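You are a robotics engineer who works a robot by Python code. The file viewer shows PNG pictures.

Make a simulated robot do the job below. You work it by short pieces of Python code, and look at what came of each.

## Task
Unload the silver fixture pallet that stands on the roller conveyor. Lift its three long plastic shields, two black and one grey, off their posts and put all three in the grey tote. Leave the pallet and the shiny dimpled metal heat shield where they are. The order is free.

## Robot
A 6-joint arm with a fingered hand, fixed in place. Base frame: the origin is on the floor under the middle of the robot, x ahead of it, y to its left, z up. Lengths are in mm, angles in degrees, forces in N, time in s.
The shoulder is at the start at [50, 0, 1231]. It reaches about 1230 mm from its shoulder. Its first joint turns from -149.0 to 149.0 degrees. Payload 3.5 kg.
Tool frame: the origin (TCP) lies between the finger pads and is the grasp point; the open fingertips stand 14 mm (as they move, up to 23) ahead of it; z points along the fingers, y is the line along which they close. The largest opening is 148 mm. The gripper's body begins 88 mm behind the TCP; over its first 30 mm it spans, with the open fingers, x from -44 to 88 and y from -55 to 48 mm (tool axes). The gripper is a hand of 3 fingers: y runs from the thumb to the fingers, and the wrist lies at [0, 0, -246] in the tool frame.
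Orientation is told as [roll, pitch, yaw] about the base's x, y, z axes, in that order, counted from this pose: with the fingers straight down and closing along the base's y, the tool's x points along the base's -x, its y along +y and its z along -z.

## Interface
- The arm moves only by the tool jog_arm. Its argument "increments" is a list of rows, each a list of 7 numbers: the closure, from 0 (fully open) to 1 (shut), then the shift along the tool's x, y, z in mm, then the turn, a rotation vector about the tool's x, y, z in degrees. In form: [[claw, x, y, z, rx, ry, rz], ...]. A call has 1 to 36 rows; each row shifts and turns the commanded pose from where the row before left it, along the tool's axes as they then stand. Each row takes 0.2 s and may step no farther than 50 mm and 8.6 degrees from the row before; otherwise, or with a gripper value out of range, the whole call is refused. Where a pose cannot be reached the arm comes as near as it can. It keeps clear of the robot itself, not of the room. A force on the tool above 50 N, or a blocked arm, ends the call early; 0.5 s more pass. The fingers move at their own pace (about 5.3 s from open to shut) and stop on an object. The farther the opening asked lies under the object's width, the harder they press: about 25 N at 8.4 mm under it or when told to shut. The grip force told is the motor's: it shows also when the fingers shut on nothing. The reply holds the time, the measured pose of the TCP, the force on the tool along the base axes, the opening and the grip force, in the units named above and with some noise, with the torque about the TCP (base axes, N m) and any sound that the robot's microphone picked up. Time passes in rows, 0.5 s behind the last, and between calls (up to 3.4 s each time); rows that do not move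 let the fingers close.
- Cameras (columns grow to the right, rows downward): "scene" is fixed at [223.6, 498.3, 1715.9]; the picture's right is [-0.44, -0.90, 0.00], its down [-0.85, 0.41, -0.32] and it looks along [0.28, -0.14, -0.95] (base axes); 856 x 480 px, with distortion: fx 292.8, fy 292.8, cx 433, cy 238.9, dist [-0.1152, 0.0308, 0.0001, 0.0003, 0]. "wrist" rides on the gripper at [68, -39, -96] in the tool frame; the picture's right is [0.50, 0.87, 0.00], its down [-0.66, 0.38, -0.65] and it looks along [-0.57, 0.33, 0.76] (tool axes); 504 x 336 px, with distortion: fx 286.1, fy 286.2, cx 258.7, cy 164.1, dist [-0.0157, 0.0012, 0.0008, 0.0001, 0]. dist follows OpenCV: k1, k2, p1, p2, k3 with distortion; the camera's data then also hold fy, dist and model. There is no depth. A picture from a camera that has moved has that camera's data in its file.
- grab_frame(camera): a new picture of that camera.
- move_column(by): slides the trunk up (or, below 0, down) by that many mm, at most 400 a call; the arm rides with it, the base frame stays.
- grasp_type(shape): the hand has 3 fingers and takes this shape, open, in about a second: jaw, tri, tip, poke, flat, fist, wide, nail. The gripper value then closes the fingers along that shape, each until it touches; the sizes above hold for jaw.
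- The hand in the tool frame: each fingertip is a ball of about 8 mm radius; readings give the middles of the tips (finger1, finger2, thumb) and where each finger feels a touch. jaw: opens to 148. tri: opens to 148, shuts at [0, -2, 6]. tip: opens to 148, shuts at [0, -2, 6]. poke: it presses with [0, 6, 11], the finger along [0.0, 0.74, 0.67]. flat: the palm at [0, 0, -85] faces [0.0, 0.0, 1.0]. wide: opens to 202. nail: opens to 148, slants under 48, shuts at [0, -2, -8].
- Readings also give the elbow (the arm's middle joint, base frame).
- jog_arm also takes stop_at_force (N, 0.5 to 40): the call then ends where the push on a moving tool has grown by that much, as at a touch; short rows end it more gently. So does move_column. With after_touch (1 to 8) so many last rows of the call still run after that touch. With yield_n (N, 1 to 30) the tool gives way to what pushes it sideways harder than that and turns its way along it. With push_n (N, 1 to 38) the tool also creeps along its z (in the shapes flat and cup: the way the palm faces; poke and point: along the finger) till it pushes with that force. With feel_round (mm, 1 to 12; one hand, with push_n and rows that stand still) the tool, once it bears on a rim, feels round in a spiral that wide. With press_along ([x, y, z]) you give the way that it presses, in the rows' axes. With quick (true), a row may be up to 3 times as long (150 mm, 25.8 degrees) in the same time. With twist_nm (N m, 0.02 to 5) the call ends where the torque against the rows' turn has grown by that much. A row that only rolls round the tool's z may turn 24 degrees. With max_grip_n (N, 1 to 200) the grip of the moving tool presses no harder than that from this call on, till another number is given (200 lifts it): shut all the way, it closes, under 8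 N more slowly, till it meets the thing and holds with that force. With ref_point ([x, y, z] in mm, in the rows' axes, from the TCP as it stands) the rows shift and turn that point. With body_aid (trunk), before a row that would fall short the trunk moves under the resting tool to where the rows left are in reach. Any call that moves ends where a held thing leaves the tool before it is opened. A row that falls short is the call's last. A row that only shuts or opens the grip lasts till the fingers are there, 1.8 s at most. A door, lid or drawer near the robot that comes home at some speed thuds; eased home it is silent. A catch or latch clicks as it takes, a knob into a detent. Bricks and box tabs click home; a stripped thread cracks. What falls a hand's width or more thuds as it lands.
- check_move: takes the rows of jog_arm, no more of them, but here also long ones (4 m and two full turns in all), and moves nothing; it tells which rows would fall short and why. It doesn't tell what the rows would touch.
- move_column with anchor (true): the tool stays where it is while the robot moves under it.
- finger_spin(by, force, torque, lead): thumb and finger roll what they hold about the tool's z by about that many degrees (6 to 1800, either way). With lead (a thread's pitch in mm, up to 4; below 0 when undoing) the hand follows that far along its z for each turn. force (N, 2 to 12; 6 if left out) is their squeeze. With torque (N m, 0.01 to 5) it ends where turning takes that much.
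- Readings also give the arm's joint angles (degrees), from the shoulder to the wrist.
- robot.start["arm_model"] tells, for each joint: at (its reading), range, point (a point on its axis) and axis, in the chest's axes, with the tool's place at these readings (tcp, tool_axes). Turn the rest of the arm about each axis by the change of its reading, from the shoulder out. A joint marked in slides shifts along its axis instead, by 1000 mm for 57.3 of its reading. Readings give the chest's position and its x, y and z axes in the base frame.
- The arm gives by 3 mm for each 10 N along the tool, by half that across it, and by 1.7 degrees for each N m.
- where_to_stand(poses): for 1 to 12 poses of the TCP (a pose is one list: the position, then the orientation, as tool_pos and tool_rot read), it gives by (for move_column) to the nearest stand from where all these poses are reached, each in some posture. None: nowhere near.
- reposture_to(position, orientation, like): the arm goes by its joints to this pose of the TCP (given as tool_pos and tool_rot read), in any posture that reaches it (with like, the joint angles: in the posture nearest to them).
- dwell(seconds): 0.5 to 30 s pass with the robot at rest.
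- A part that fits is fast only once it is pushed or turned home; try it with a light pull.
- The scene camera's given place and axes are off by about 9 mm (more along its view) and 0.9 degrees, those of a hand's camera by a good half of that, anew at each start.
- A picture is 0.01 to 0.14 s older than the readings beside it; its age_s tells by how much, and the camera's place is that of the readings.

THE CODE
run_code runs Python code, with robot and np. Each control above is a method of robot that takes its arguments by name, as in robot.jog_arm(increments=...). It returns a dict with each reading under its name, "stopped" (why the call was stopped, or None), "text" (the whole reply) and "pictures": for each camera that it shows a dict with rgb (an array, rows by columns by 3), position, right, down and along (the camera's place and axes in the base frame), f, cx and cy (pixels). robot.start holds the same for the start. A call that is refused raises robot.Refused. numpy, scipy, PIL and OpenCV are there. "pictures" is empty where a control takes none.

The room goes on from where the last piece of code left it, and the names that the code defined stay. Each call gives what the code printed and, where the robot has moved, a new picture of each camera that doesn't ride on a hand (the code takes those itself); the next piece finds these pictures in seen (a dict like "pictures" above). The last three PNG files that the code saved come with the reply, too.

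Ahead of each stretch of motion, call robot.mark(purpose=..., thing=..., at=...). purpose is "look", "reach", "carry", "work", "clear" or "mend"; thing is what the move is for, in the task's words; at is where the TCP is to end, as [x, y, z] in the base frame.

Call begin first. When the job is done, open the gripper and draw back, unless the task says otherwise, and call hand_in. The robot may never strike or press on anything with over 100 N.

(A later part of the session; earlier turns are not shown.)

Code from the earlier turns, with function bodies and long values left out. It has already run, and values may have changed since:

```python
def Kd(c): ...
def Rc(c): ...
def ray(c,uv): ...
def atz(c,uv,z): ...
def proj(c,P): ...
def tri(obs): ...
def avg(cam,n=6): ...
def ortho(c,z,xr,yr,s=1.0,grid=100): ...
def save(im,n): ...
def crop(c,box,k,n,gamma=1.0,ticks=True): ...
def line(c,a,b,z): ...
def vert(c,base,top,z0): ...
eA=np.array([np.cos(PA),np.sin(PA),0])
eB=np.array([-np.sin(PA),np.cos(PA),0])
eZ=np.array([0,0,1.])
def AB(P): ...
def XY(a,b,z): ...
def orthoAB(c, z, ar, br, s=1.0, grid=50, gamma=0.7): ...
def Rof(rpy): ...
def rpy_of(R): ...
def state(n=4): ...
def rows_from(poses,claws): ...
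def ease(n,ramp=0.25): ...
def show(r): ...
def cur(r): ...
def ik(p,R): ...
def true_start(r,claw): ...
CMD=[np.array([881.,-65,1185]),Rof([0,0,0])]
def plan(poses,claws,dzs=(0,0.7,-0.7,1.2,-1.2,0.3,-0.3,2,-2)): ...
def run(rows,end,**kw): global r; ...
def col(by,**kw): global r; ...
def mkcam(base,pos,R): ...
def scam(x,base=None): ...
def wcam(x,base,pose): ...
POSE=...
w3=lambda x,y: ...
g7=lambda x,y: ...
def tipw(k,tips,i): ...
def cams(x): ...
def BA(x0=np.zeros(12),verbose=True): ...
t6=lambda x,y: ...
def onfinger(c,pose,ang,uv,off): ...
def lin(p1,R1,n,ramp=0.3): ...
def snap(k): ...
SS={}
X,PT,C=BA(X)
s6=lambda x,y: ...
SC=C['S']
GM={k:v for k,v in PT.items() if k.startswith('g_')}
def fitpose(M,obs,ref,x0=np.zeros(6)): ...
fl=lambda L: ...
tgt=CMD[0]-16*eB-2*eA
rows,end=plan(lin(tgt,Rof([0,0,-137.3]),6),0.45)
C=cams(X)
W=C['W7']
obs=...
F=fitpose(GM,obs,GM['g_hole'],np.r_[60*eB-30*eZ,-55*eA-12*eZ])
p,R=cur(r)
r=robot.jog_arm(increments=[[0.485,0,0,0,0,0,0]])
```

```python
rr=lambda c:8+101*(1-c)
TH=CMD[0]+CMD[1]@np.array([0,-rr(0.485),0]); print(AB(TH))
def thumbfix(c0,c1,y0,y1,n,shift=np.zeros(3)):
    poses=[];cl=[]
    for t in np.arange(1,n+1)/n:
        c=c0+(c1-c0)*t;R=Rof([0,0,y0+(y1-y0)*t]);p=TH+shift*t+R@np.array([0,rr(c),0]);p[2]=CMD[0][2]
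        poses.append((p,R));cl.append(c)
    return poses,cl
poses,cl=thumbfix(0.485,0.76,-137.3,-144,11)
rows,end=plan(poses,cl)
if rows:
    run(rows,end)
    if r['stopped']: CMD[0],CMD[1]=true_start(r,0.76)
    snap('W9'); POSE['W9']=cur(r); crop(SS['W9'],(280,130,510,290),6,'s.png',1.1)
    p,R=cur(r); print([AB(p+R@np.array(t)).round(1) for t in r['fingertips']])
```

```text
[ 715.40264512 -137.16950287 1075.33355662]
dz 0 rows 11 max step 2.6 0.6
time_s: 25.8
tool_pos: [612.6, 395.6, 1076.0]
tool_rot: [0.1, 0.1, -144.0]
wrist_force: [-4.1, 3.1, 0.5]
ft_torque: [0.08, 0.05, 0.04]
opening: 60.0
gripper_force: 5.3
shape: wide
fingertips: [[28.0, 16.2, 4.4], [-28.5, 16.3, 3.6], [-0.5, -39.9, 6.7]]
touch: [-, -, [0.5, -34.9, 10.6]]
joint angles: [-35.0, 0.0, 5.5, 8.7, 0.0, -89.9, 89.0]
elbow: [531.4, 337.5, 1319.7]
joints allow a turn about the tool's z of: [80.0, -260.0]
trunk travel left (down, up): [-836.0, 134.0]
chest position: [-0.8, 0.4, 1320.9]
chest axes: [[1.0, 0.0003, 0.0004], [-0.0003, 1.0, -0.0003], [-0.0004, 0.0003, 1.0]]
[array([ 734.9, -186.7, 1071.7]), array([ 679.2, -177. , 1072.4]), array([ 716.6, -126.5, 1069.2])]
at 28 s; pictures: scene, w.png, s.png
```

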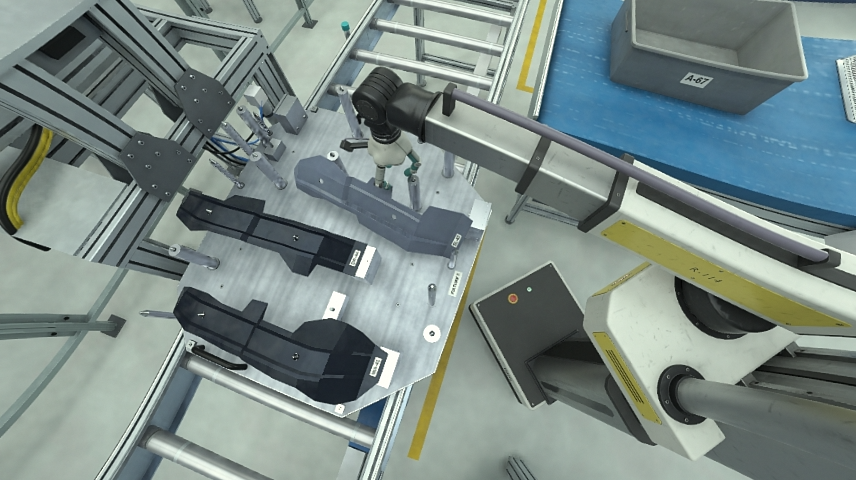

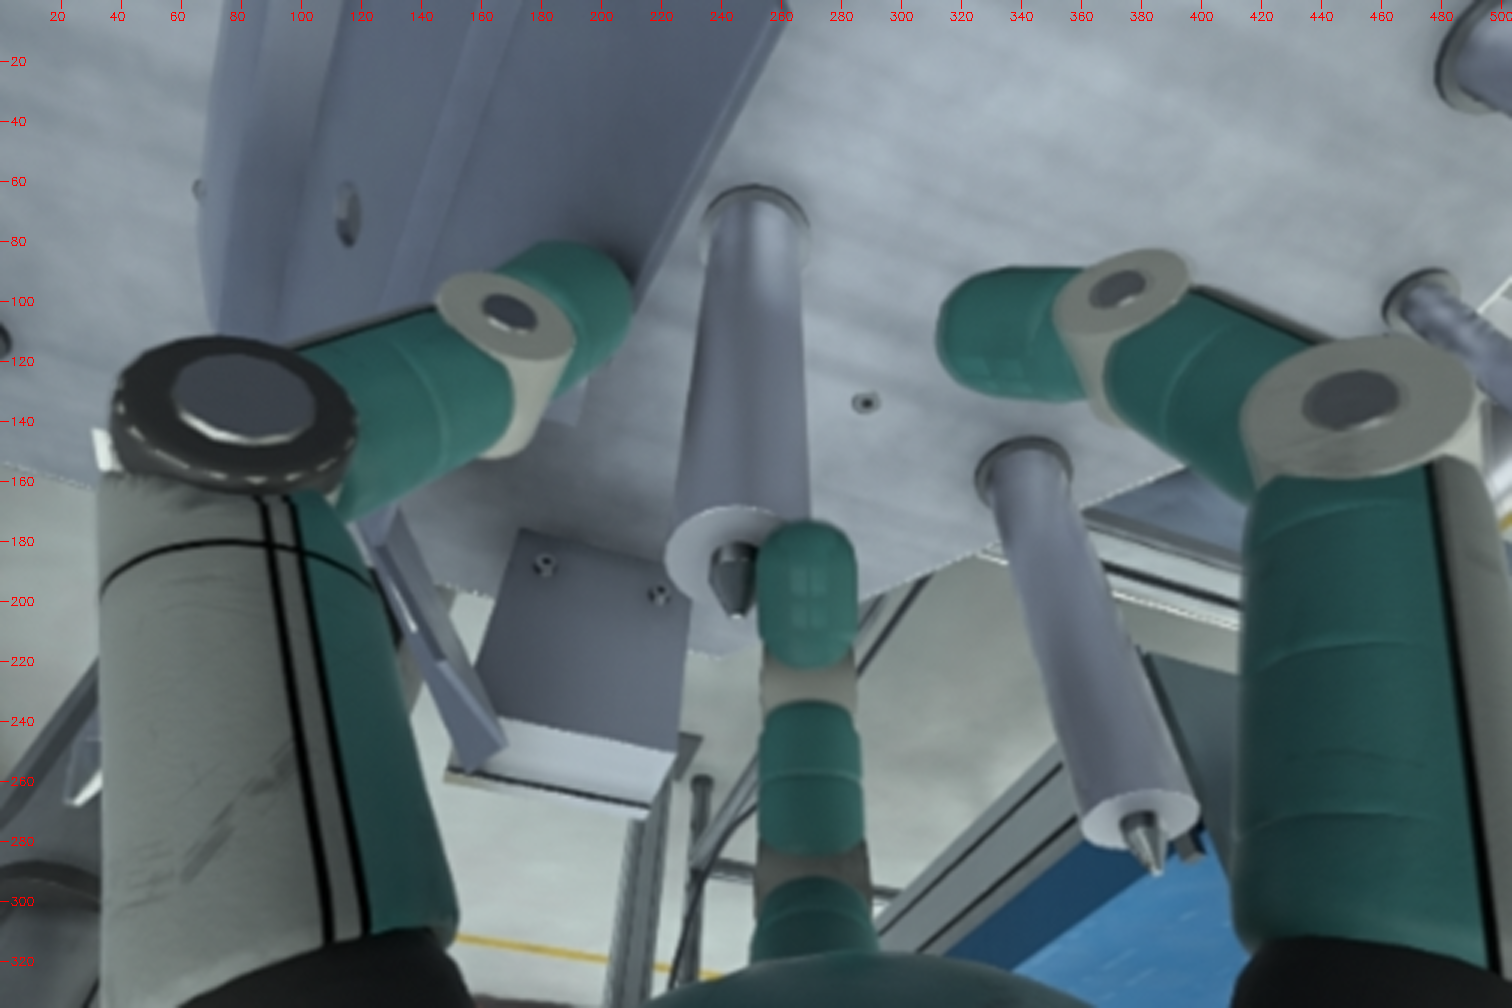

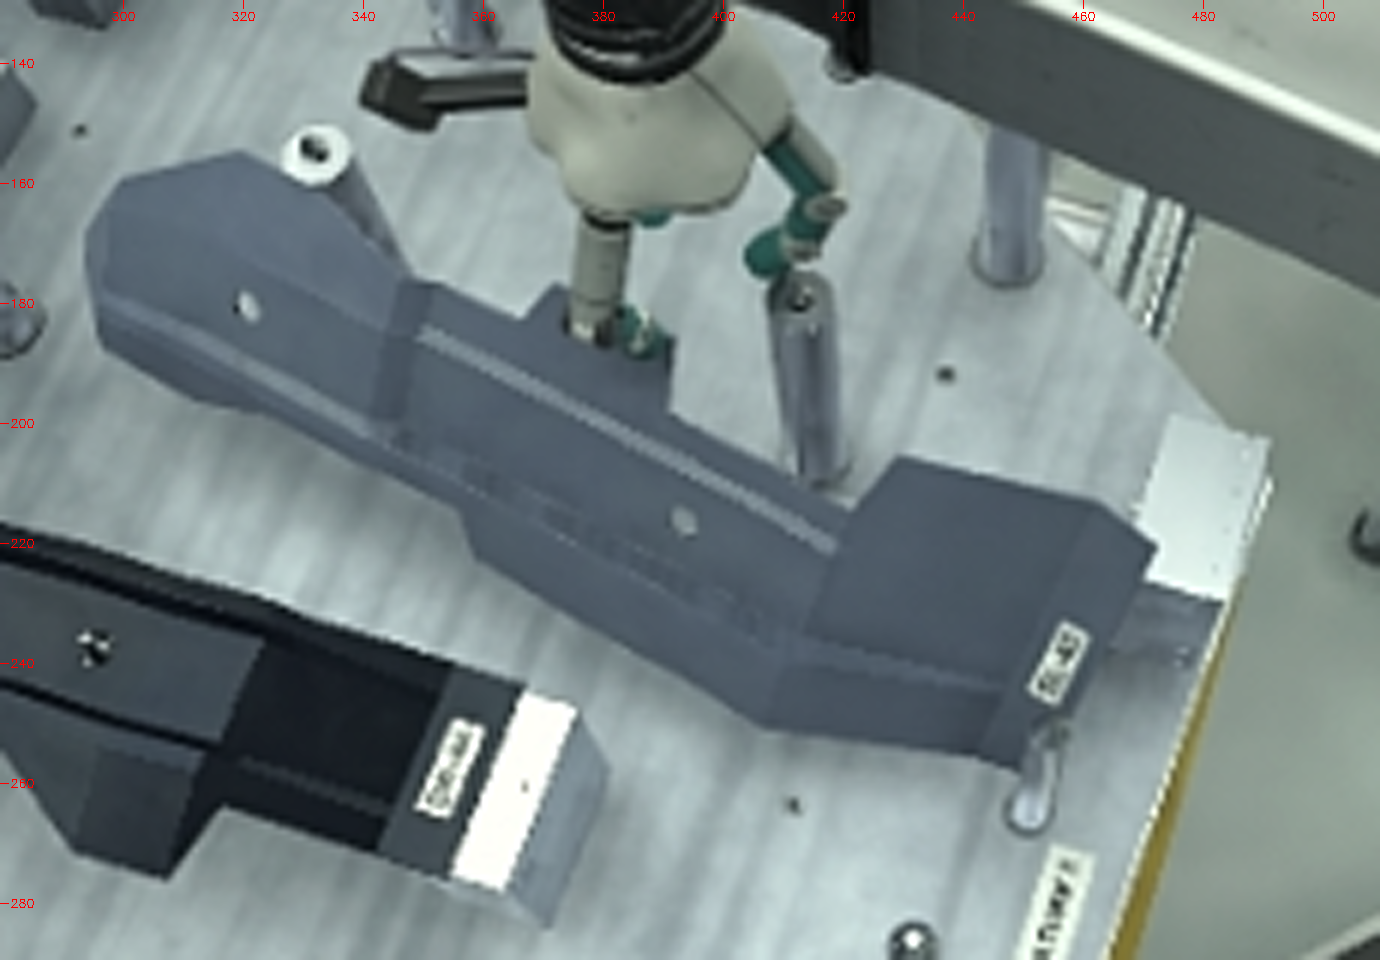

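```python
snap('W9'); POSE['W9']=cur(r); crop(SS['W9'],(280,130,510,290),6,'s.png',1.1); crop(SS['W9'],(350,155,430,215),16,'s0.png',1.0)
C=cams(X);W=C['W9']
s6=lambda x,y:(280+x/6-.5,130+y/6-.5)
obs=[('g_hole',W,w3(347,213),3),('g_end-',W,w3(470,772),5),
('g_fl_out',SC,s6(474,556),.7),('g_fl_in',SC,s6(461,513),.7),('g_hole',SC,s6(684,520),.7),('g_hole2',SC,s6(248,304),.7),('g_end-',SC,s6(1158,546),.7),('g_bend+',SC,s6(764,726),.7),('g_tab_near',SC,s6(676,336),.7),('g_tabroot_near',SC,s6(669,410),.7),('g_tab_far',SC,s6(556,284),.7),('g_tabroot_far',SC,s6(522,320),.7),('g_spike',SC,s6(900,455),.7),('g_bend-',SC,s6(850,515),.7),('g_step_lo',SC,s6(440,283),.7),('g_step_hi',SC,s6(406,277),.7)]
F=fitpose(GM,obs,GM['g_hole'],np.r_[60*eB-30*eZ,-55*eA-12*eZ])
for n in GM: print(n,AB(GM[n]).round(1),AB(F(GM[n])).round(1))
for uv,z in [((395,183),1064),((520,215),1064),((215,230),1055),((78,380),1045),((110,417),1048),((245,445),1065),((375,423),1072)]:
    P=atz(SC,g7(*uv),z); print(AB(P).round(),AB(F(P)).round())
```

```text
shift [ 24.2  93.1 -48. ] rot(a,b,z) [-49.5   3.8 -10.7] res [ 0.  -0.  -0.  -0.1  0.3 -0.1 -0.4 -0.7 -0.1  0.7  0.7 -0.9 -0.1  0.1
 -0.6  0.3 -0.1 -0.1  1.1  0.2 -0.3 -0.   1.  -0.3  1.5 -0.3 -0.3 -1.1
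 -1.3  1.9 -0.8  1.2]
g_fl_in [ 762.8 -127.7 1068.1] [792.1 -62.  987. ]
g_fl_out [ 752.8 -105.9 1063.2] [784.6 -49.9 967. ]
g_tabroot_far [ 760.6 -220.1 1050.9] [ 774.9 -133.  1046. ]
g_tab_far [ 750.7 -241.9 1053. ] [ 762.5 -143.5 1063.8]
g_tab_near [ 693.3 -244.6 1052. ] [ 705.7 -135.  1064.1]
g_tabroot_near [ 684.7 -212.7 1052.7] [ 701.7 -112.6 1040.1]
g_hole [ 663.8 -169.6 1059.1] [ 688.   -76.5 1011.1]
g_spike [ 587.1 -237.8 1042.8] [ 601.2 -117.4 1051.1]
g_end- [ 480.4 -229.5 1000.3] [ 491.9 -123.8 1015.2]
g_bend+ [ 601.   -93.2 1060.8] [637.1 -14.8 953. ]
g_bend- [ 599.6 -206.9 1051.7] [ 618.9  -93.6 1033.5]
g_step_lo [ 800.9 -217.4 1059.8] [ 816.1 -132.4 1050.4]
g_step_hi [ 812.3 -218.6 1067.3] [ 828.1 -129.7 1056.4]
g_pin [ 662.6 -170.4 1068.8] [ 688.   -69.4 1018. ]
g_hole2 [ 886.4 -175.2 1066. ] [ 906.6 -117.2 1024. ]
g_end+ [ 482.   -94.4 1000.2] [512.  -38.4 912.4]
[ 903. -235. 1064.] [ 914. -159. 1068.]
[ 850. -234. 1064.] [ 862. -149. 1067.]
[ 968. -201. 1055.] [ 982. -157. 1038.]
[ 997. -129. 1045.] [1019. -125.  977.]
[ 975. -116. 1048.] [ 999. -110.  969.]
[ 908. -112. 1065.] [936. -82. 975.]
[ 861. -130. 1072.] [889. -79. 993.]
at 32 s; pictures: w.png, s.png, s0.png
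```

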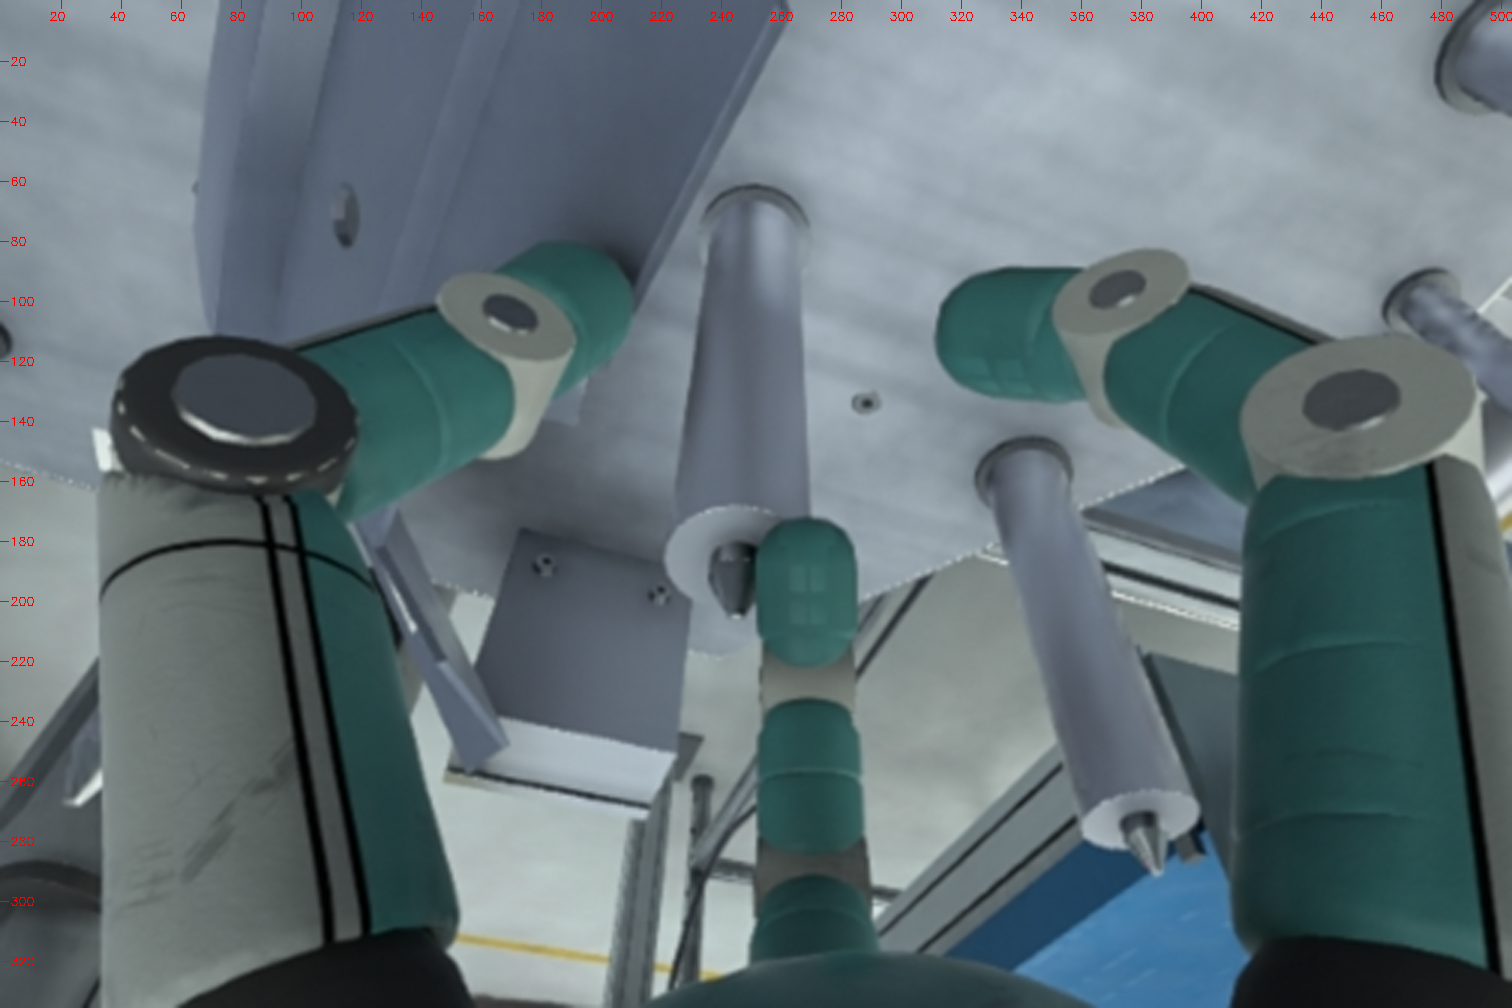

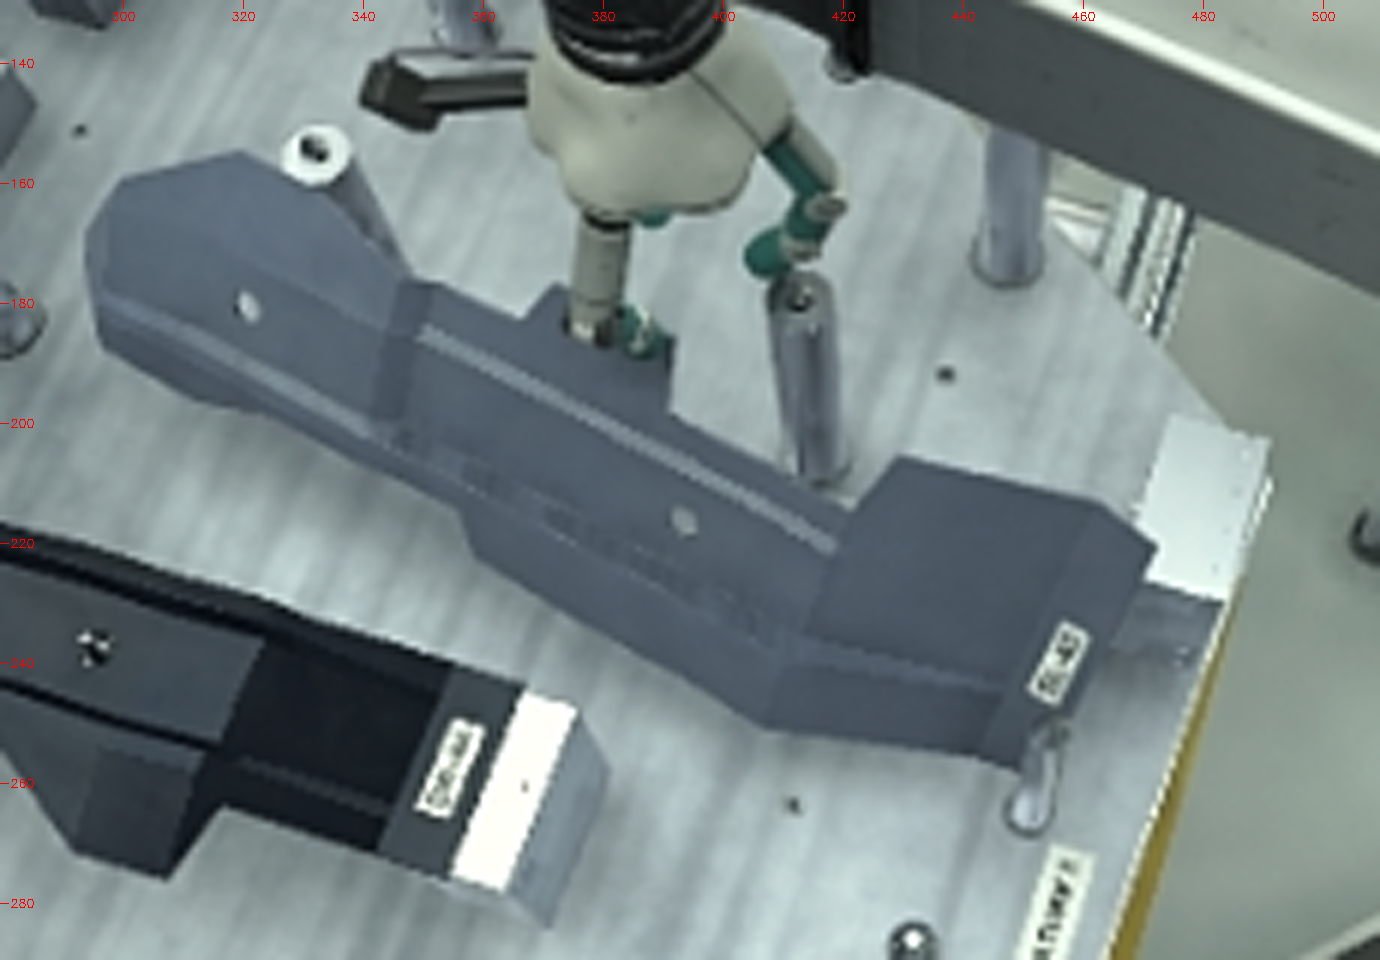

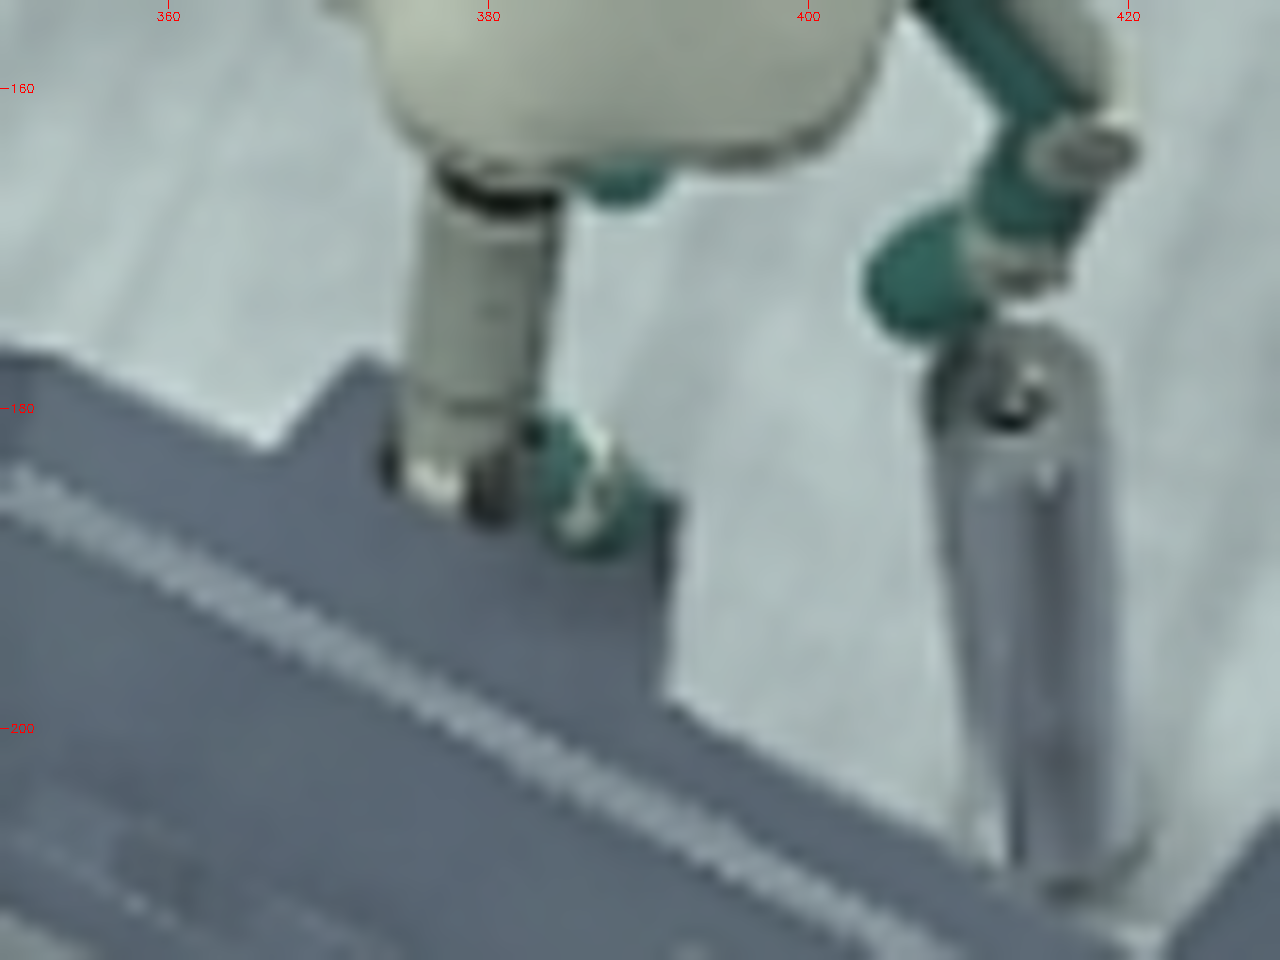

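```python
robot.mark(purpose='mend',thing='grey shield',at=list(map(float,CMD[0]-25*eZ)))
col(-24,stop_at_force=5)
if r['stopped']: CMD[0],CMD[1]=true_start(r,0.76)
snap('W10'); POSE['W10']=cur(r); crop(SS['W10'],(280,130,510,290),6,'s.png',1.1)
p,R=cur(r); print([AB(p+R@np.array(t)).round(1) for t in r['fingertips']])
```

```text
time_s: 33.0
tool_pos: [610.9, 397.2, 1072.8]
tool_rot: [-0.6, 0.2, -143.9]
wrist_force: [-1.9, 3.5, 3.3]
ft_torque: [0.09, 0.05, 0.0]
opening: 56.0
gripper_force: 4.4
shape: wide
fingertips: [[27.0, 15.1, 3.6], [-26.4, 15.1, 4.4], [0.0, -38.4, 5.3]]
touch: [-, -, [-0.4, -32.8, 9.7]]
joint angles: [-35.0, 0.0, 5.5, 8.7, 0.7, -89.8, 88.9]
elbow: [531.0, 336.3, 1318.0]
trunk travel left (down, up): [-834.0, 136.0]
chest position: [-1.0, 0.7, 1319.6]
chest axes: [[1.0, -0.0001, 0.0005], [0.0001, 1.0, -0.0003], [-0.0005, 0.0003, 1.0]]
stopped: the force on the tool changed by as much as was asked; the commanded pose is now the measured one
[array([ 734.1, -183. , 1069.1]), array([ 681.5, -173.8, 1068.1]), array([ 716.7, -125.6, 1067.9])]
at 36 s; pictures: scene, w.png, s.png
```

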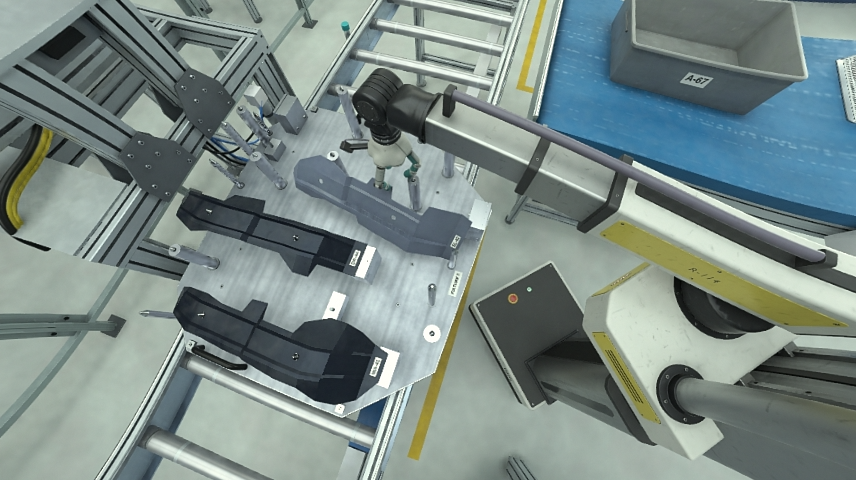

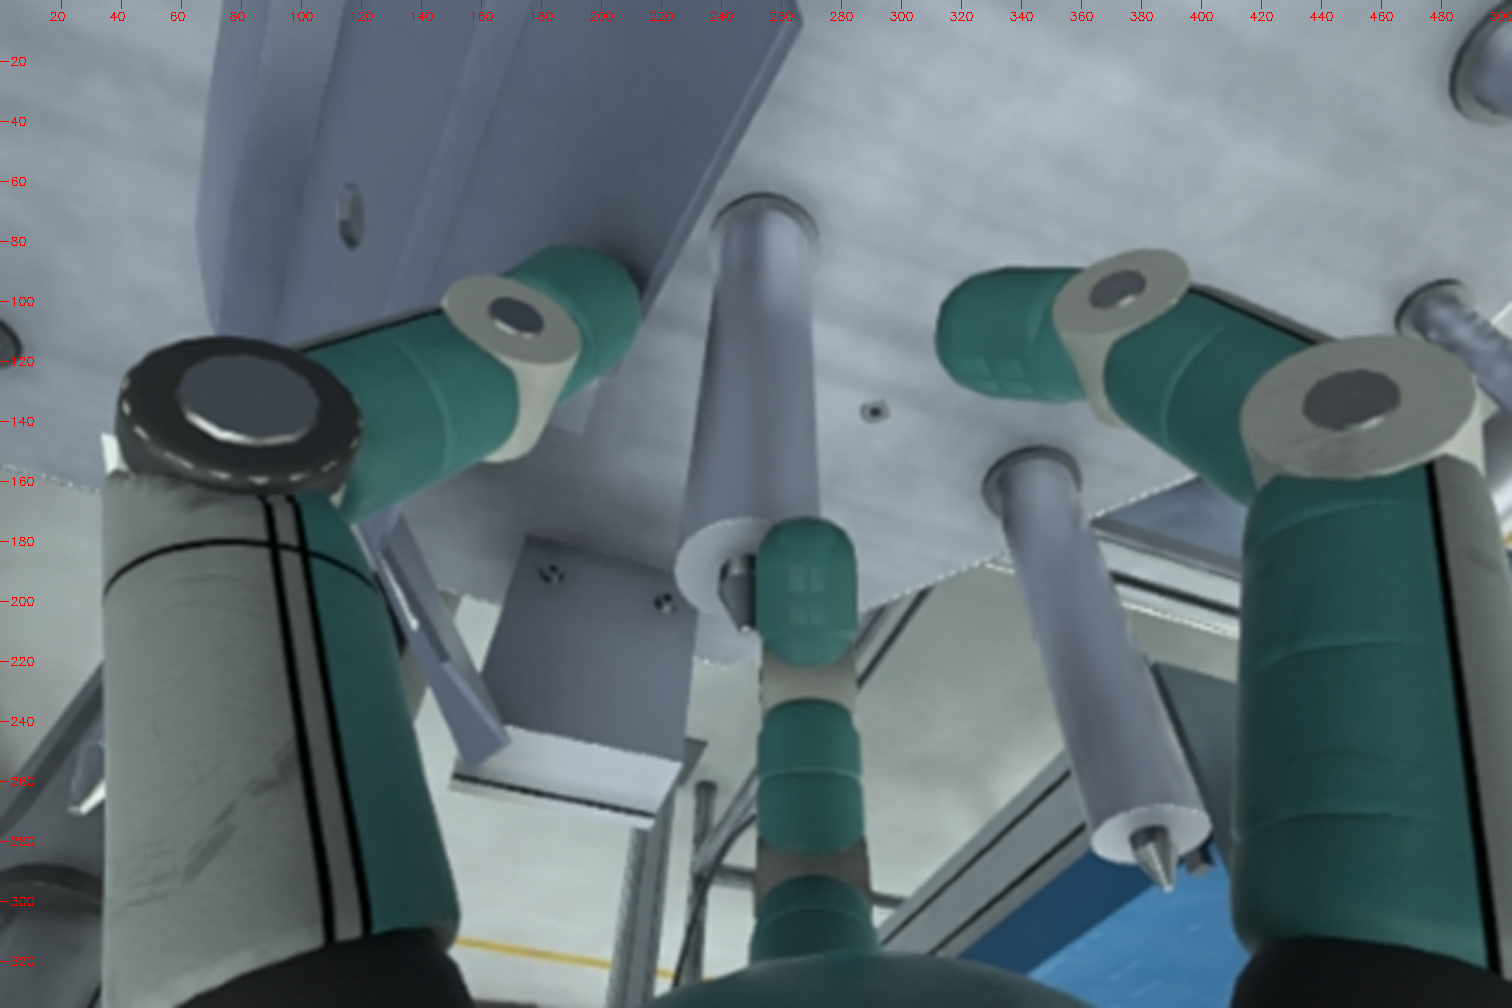

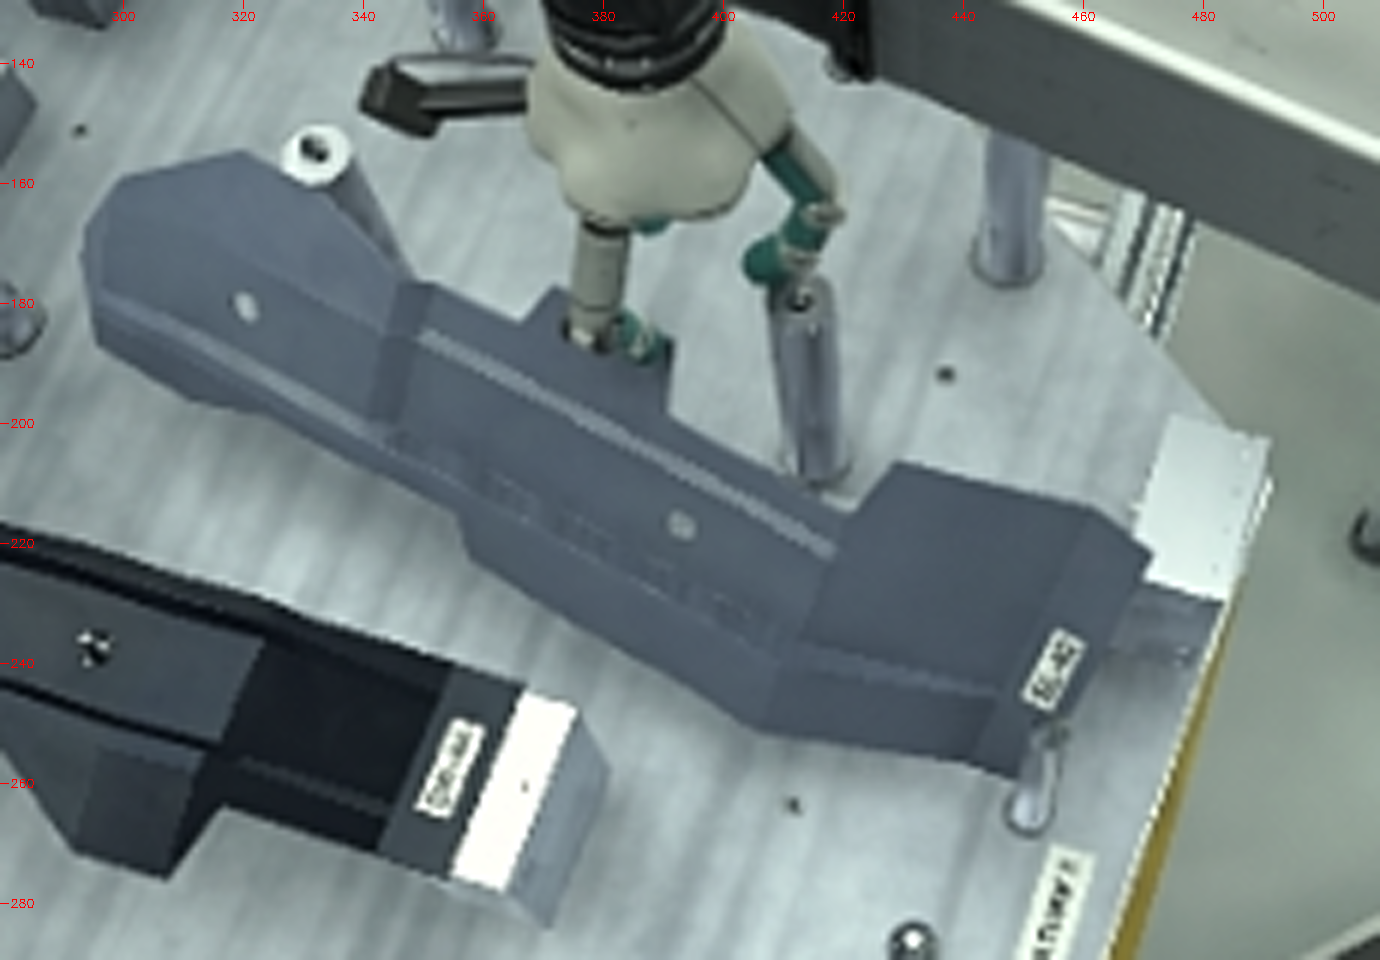

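```python
print(AB(CMD[0]),rpy_of(CMD[1]),AB(CMD[0]+CMD[1]@np.array([0,-rr(.76),0])))
TH=CMD[0]+CMD[1]@np.array([0,-rr(.76),0])
poses,cl=thumbfix(0.76,0.76,-143.9,-127,6,shift=-2.5*eB-1*eA)
rows,end=plan(poses,cl)
if rows:
    run(rows,end)
    if not r['stopped']: col(-22,stop_at_force=12)
    if r['stopped']: CMD[0],CMD[1]=true_start(r,0.76)
    snap('W11'); POSE['W11']=cur(r); crop(SS['W11'],(280,130,510,290),6,'s.png',1.1)
    p,R=cur(r); print([AB(p+R@np.array(t)).round(1) for t in r['fingertips']])
```

```text
[ 710.04393319 -166.07181477 1073.00362679] [-2.62753548e-01  1.28171800e-01 -1.43968680e+02] [ 715.62460929 -134.31883389 1073.15147579]
dz 0 rows 6 max step 1.6 2.9
time_s: 39.4
tool_pos: [618.3, 403.4, 1073.6]
tool_rot: [-0.4, 0.2, -127.0]
wrist_force: [-4.0, 5.0, 4.5]
ft_torque: [0.18, 0.22, -0.11]
opening: 56.8
gripper_force: 5.1
shape: wide
fingertips: [[27.0, 15.1, 3.6], [-26.4, 15.1, 4.4], [0.0, -38.4, 5.3]]
touch: [-, -, [-1.1, -35.1, 9.5]]
joint angles: [-35.1, 0.0, 5.8, 8.9, 0.5, -90.0, 72.1]
elbow: [541.5, 343.6, 1318.8]
joints allow a turn about the tool's z of: [100.0, -240.0]
trunk travel left (down, up): [-834.0, 136.0]
chest position: [-1.1, 0.8, 1319.7]
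chest axes: [[1.0, 0.0003, 0.0005], [-0.0003, 1.0, -0.0004], [-0.0005, 0.0004, 1.0]]
time_s: 40.6
tool_pos: [618.5, 402.3, 1069.7]
tool_rot: [-1.2, 0.3, -127.2]
wrist_force: [-0.9, 0.5, -0.3]
ft_torque: [-0.02, -0.03, -0.01]
opening: 49.0
gripper_force: 7.2
shape: wide
fingertips: [[23.3, 13.3, 4.3], [-23.5, 14.2, 3.3], [-0.5, -30.5, 5.1]]
joint angles: [-34.9, 0.0, 5.8, 8.9, 1.2, -90.1, 72.0]
elbow: [539.7, 341.2, 1317.4]
trunk travel left (down, up): [-831.0, 139.0]
chest position: [-1.4, 0.2, 1316.5]
chest axes: [[1.0, -0.0012, 0.0006], [0.0012, 1.0, 0.0], [-0.0006, 0.0, 1.0]]
stopped: the force on the tool changed by as much as was asked; the commanded pose is now the measured one
[array([ 743.8, -175.8, 1065.2]), array([ 697.4, -182.3, 1066. ]), array([ 714.9, -135.1, 1065.2])]
at 41 s; pictures: scene, w.png, s.png
```

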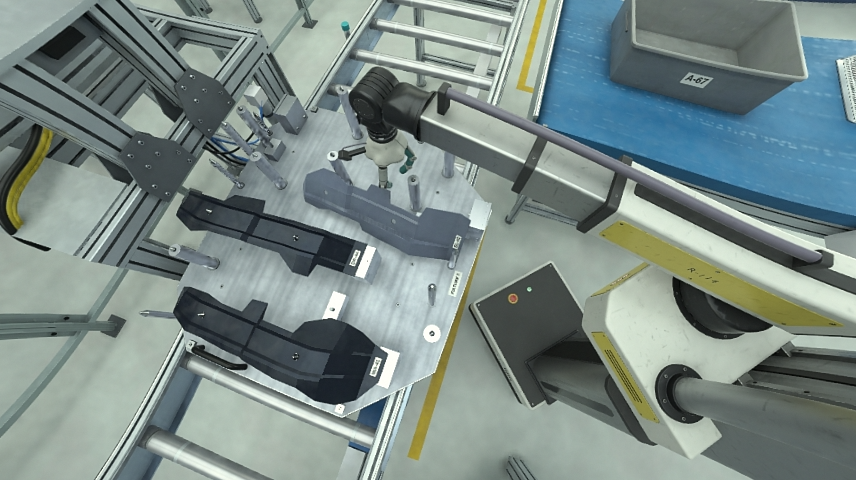

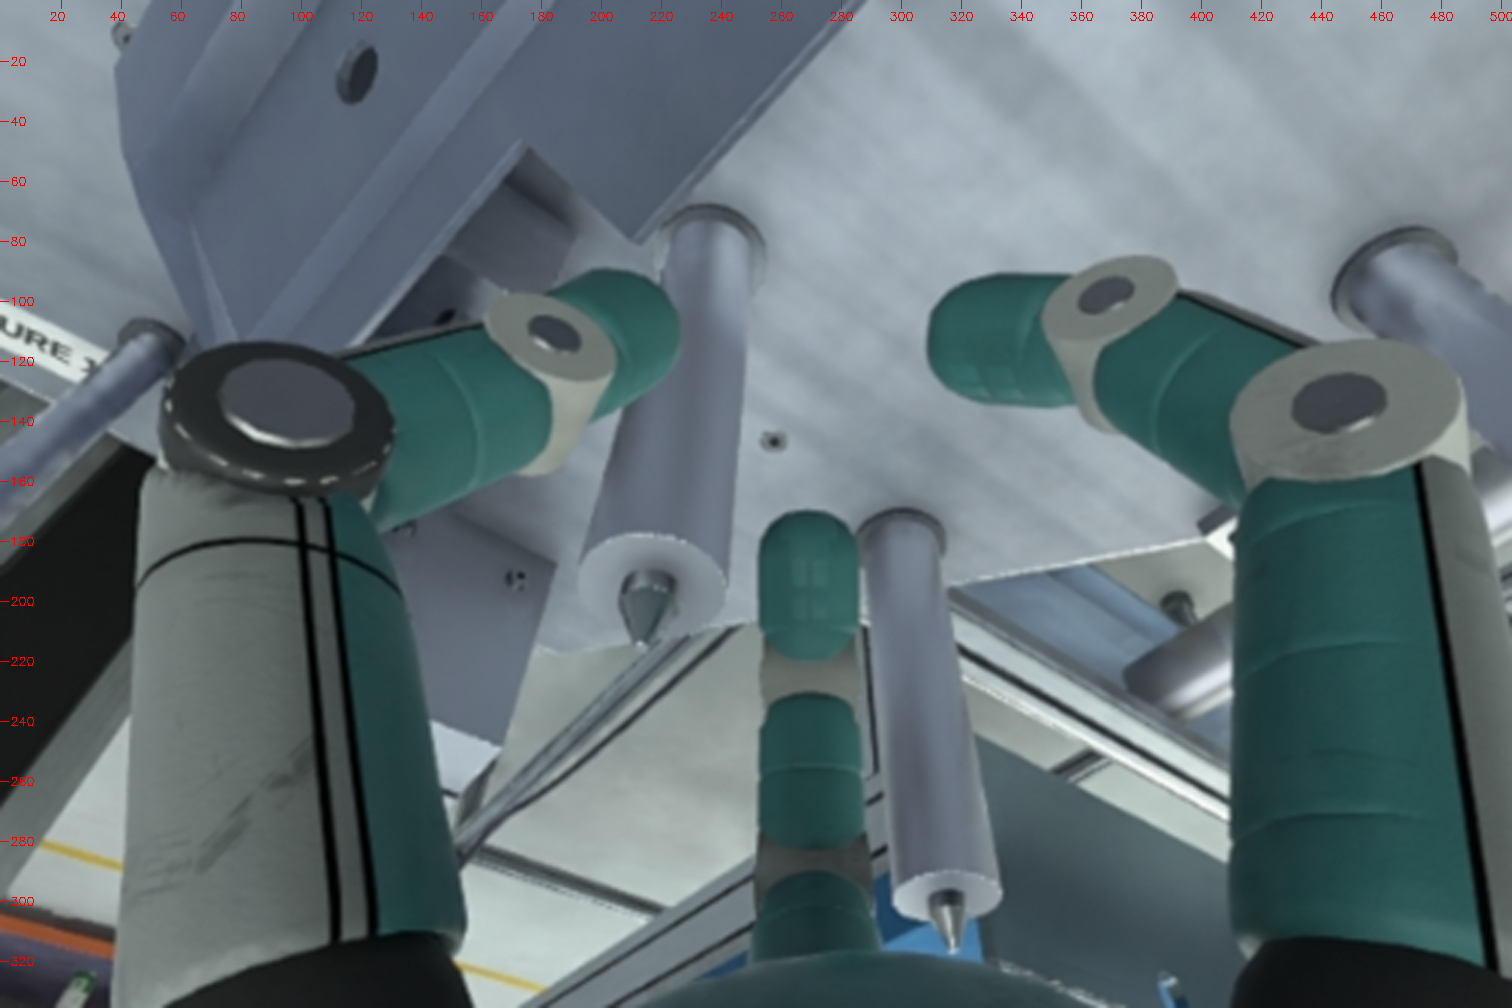

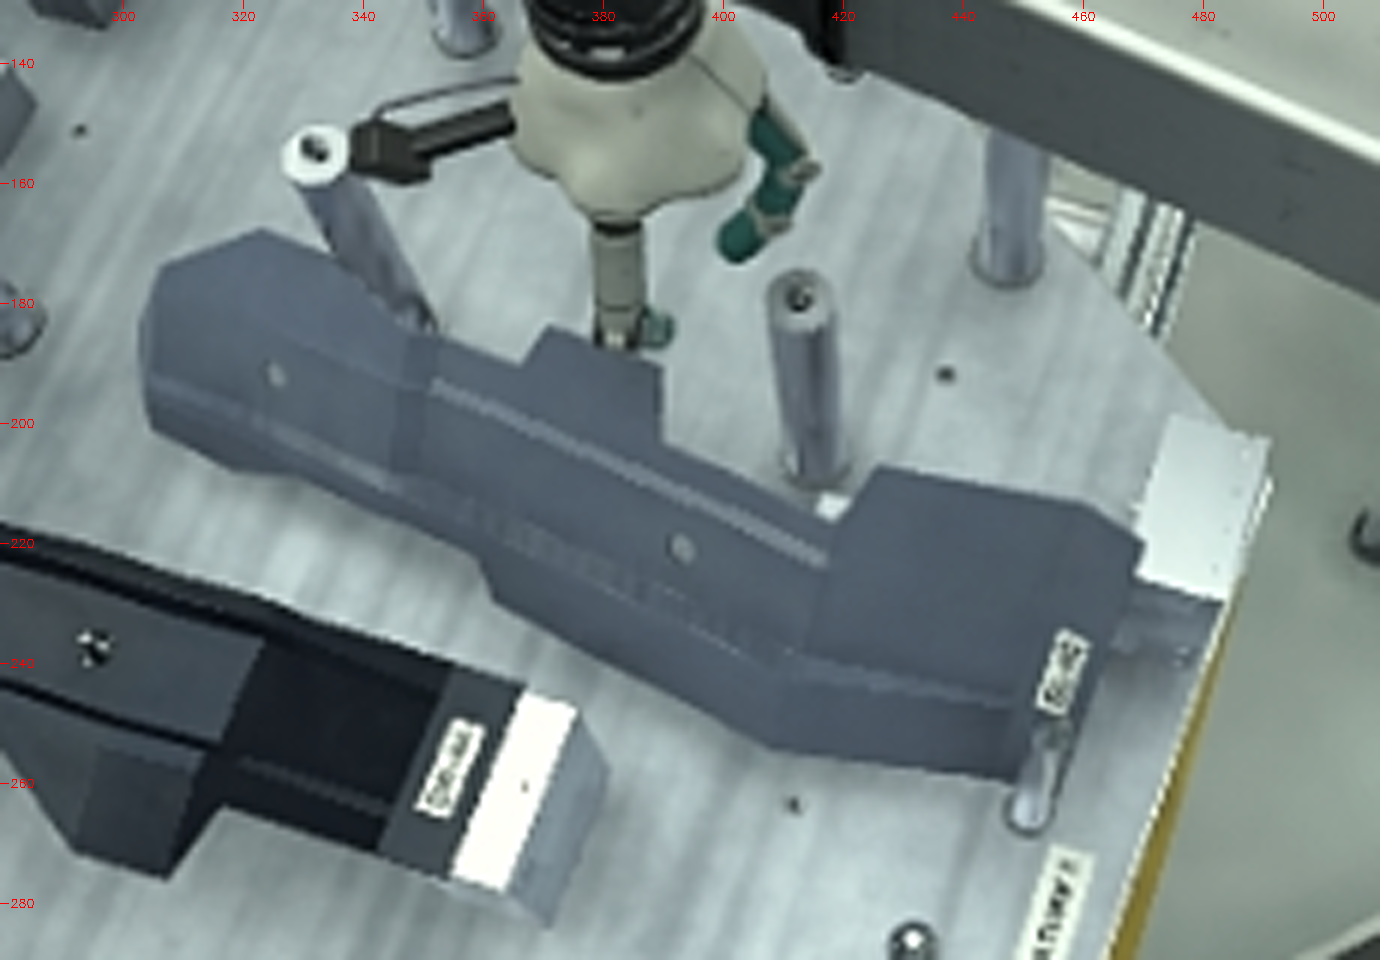

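```python
r=robot.dwell(seconds=1.0); print(r['text'])
old=SS['W11']
snap('W12'); POSE['W12']=cur(r); crop(SS['W12'],(280,130,510,290),6,'s.png',1.1)
print(np.abs(old['rgb'][160:270,290:480].astype(int)-SS['W12']['rgb'][160:270,290:480]).mean())
```

```text
time_s: 41.6
tool_pos: [618.6, 404.5, 1069.9]
tool_rot: [-1.0, 0.3, -127.0]
wrist_force: [-0.6, 0.0, -0.6]
mean force: [0.04, 0.04, 0.18]
ft_torque: [-0.02, -0.01, 0.02]
opening: 46.9
gripper_force: 0.1
shape: wide
fingertips: [[27.0, 15.7, 6.2], [-27.7, 15.9, 6.4], [-0.6, -32.3, 5.6]]
joint angles: [-35.0, 0.0, 5.8, 8.9, 1.1, -90.0, 72.0]
elbow: [540.3, 343.2, 1316.6]
trunk travel left (down, up): [-831.0, 139.0]
chest position: [-0.9, 0.9, 1315.8]
chest axes: [[1.0, 0.0001, 0.0], [-0.0001, 1.0, -0.0001], [0.0, 0.0001, 1.0]]
1.1200318979266348
at 42 s; pictures: scene, w.png, s.png
```

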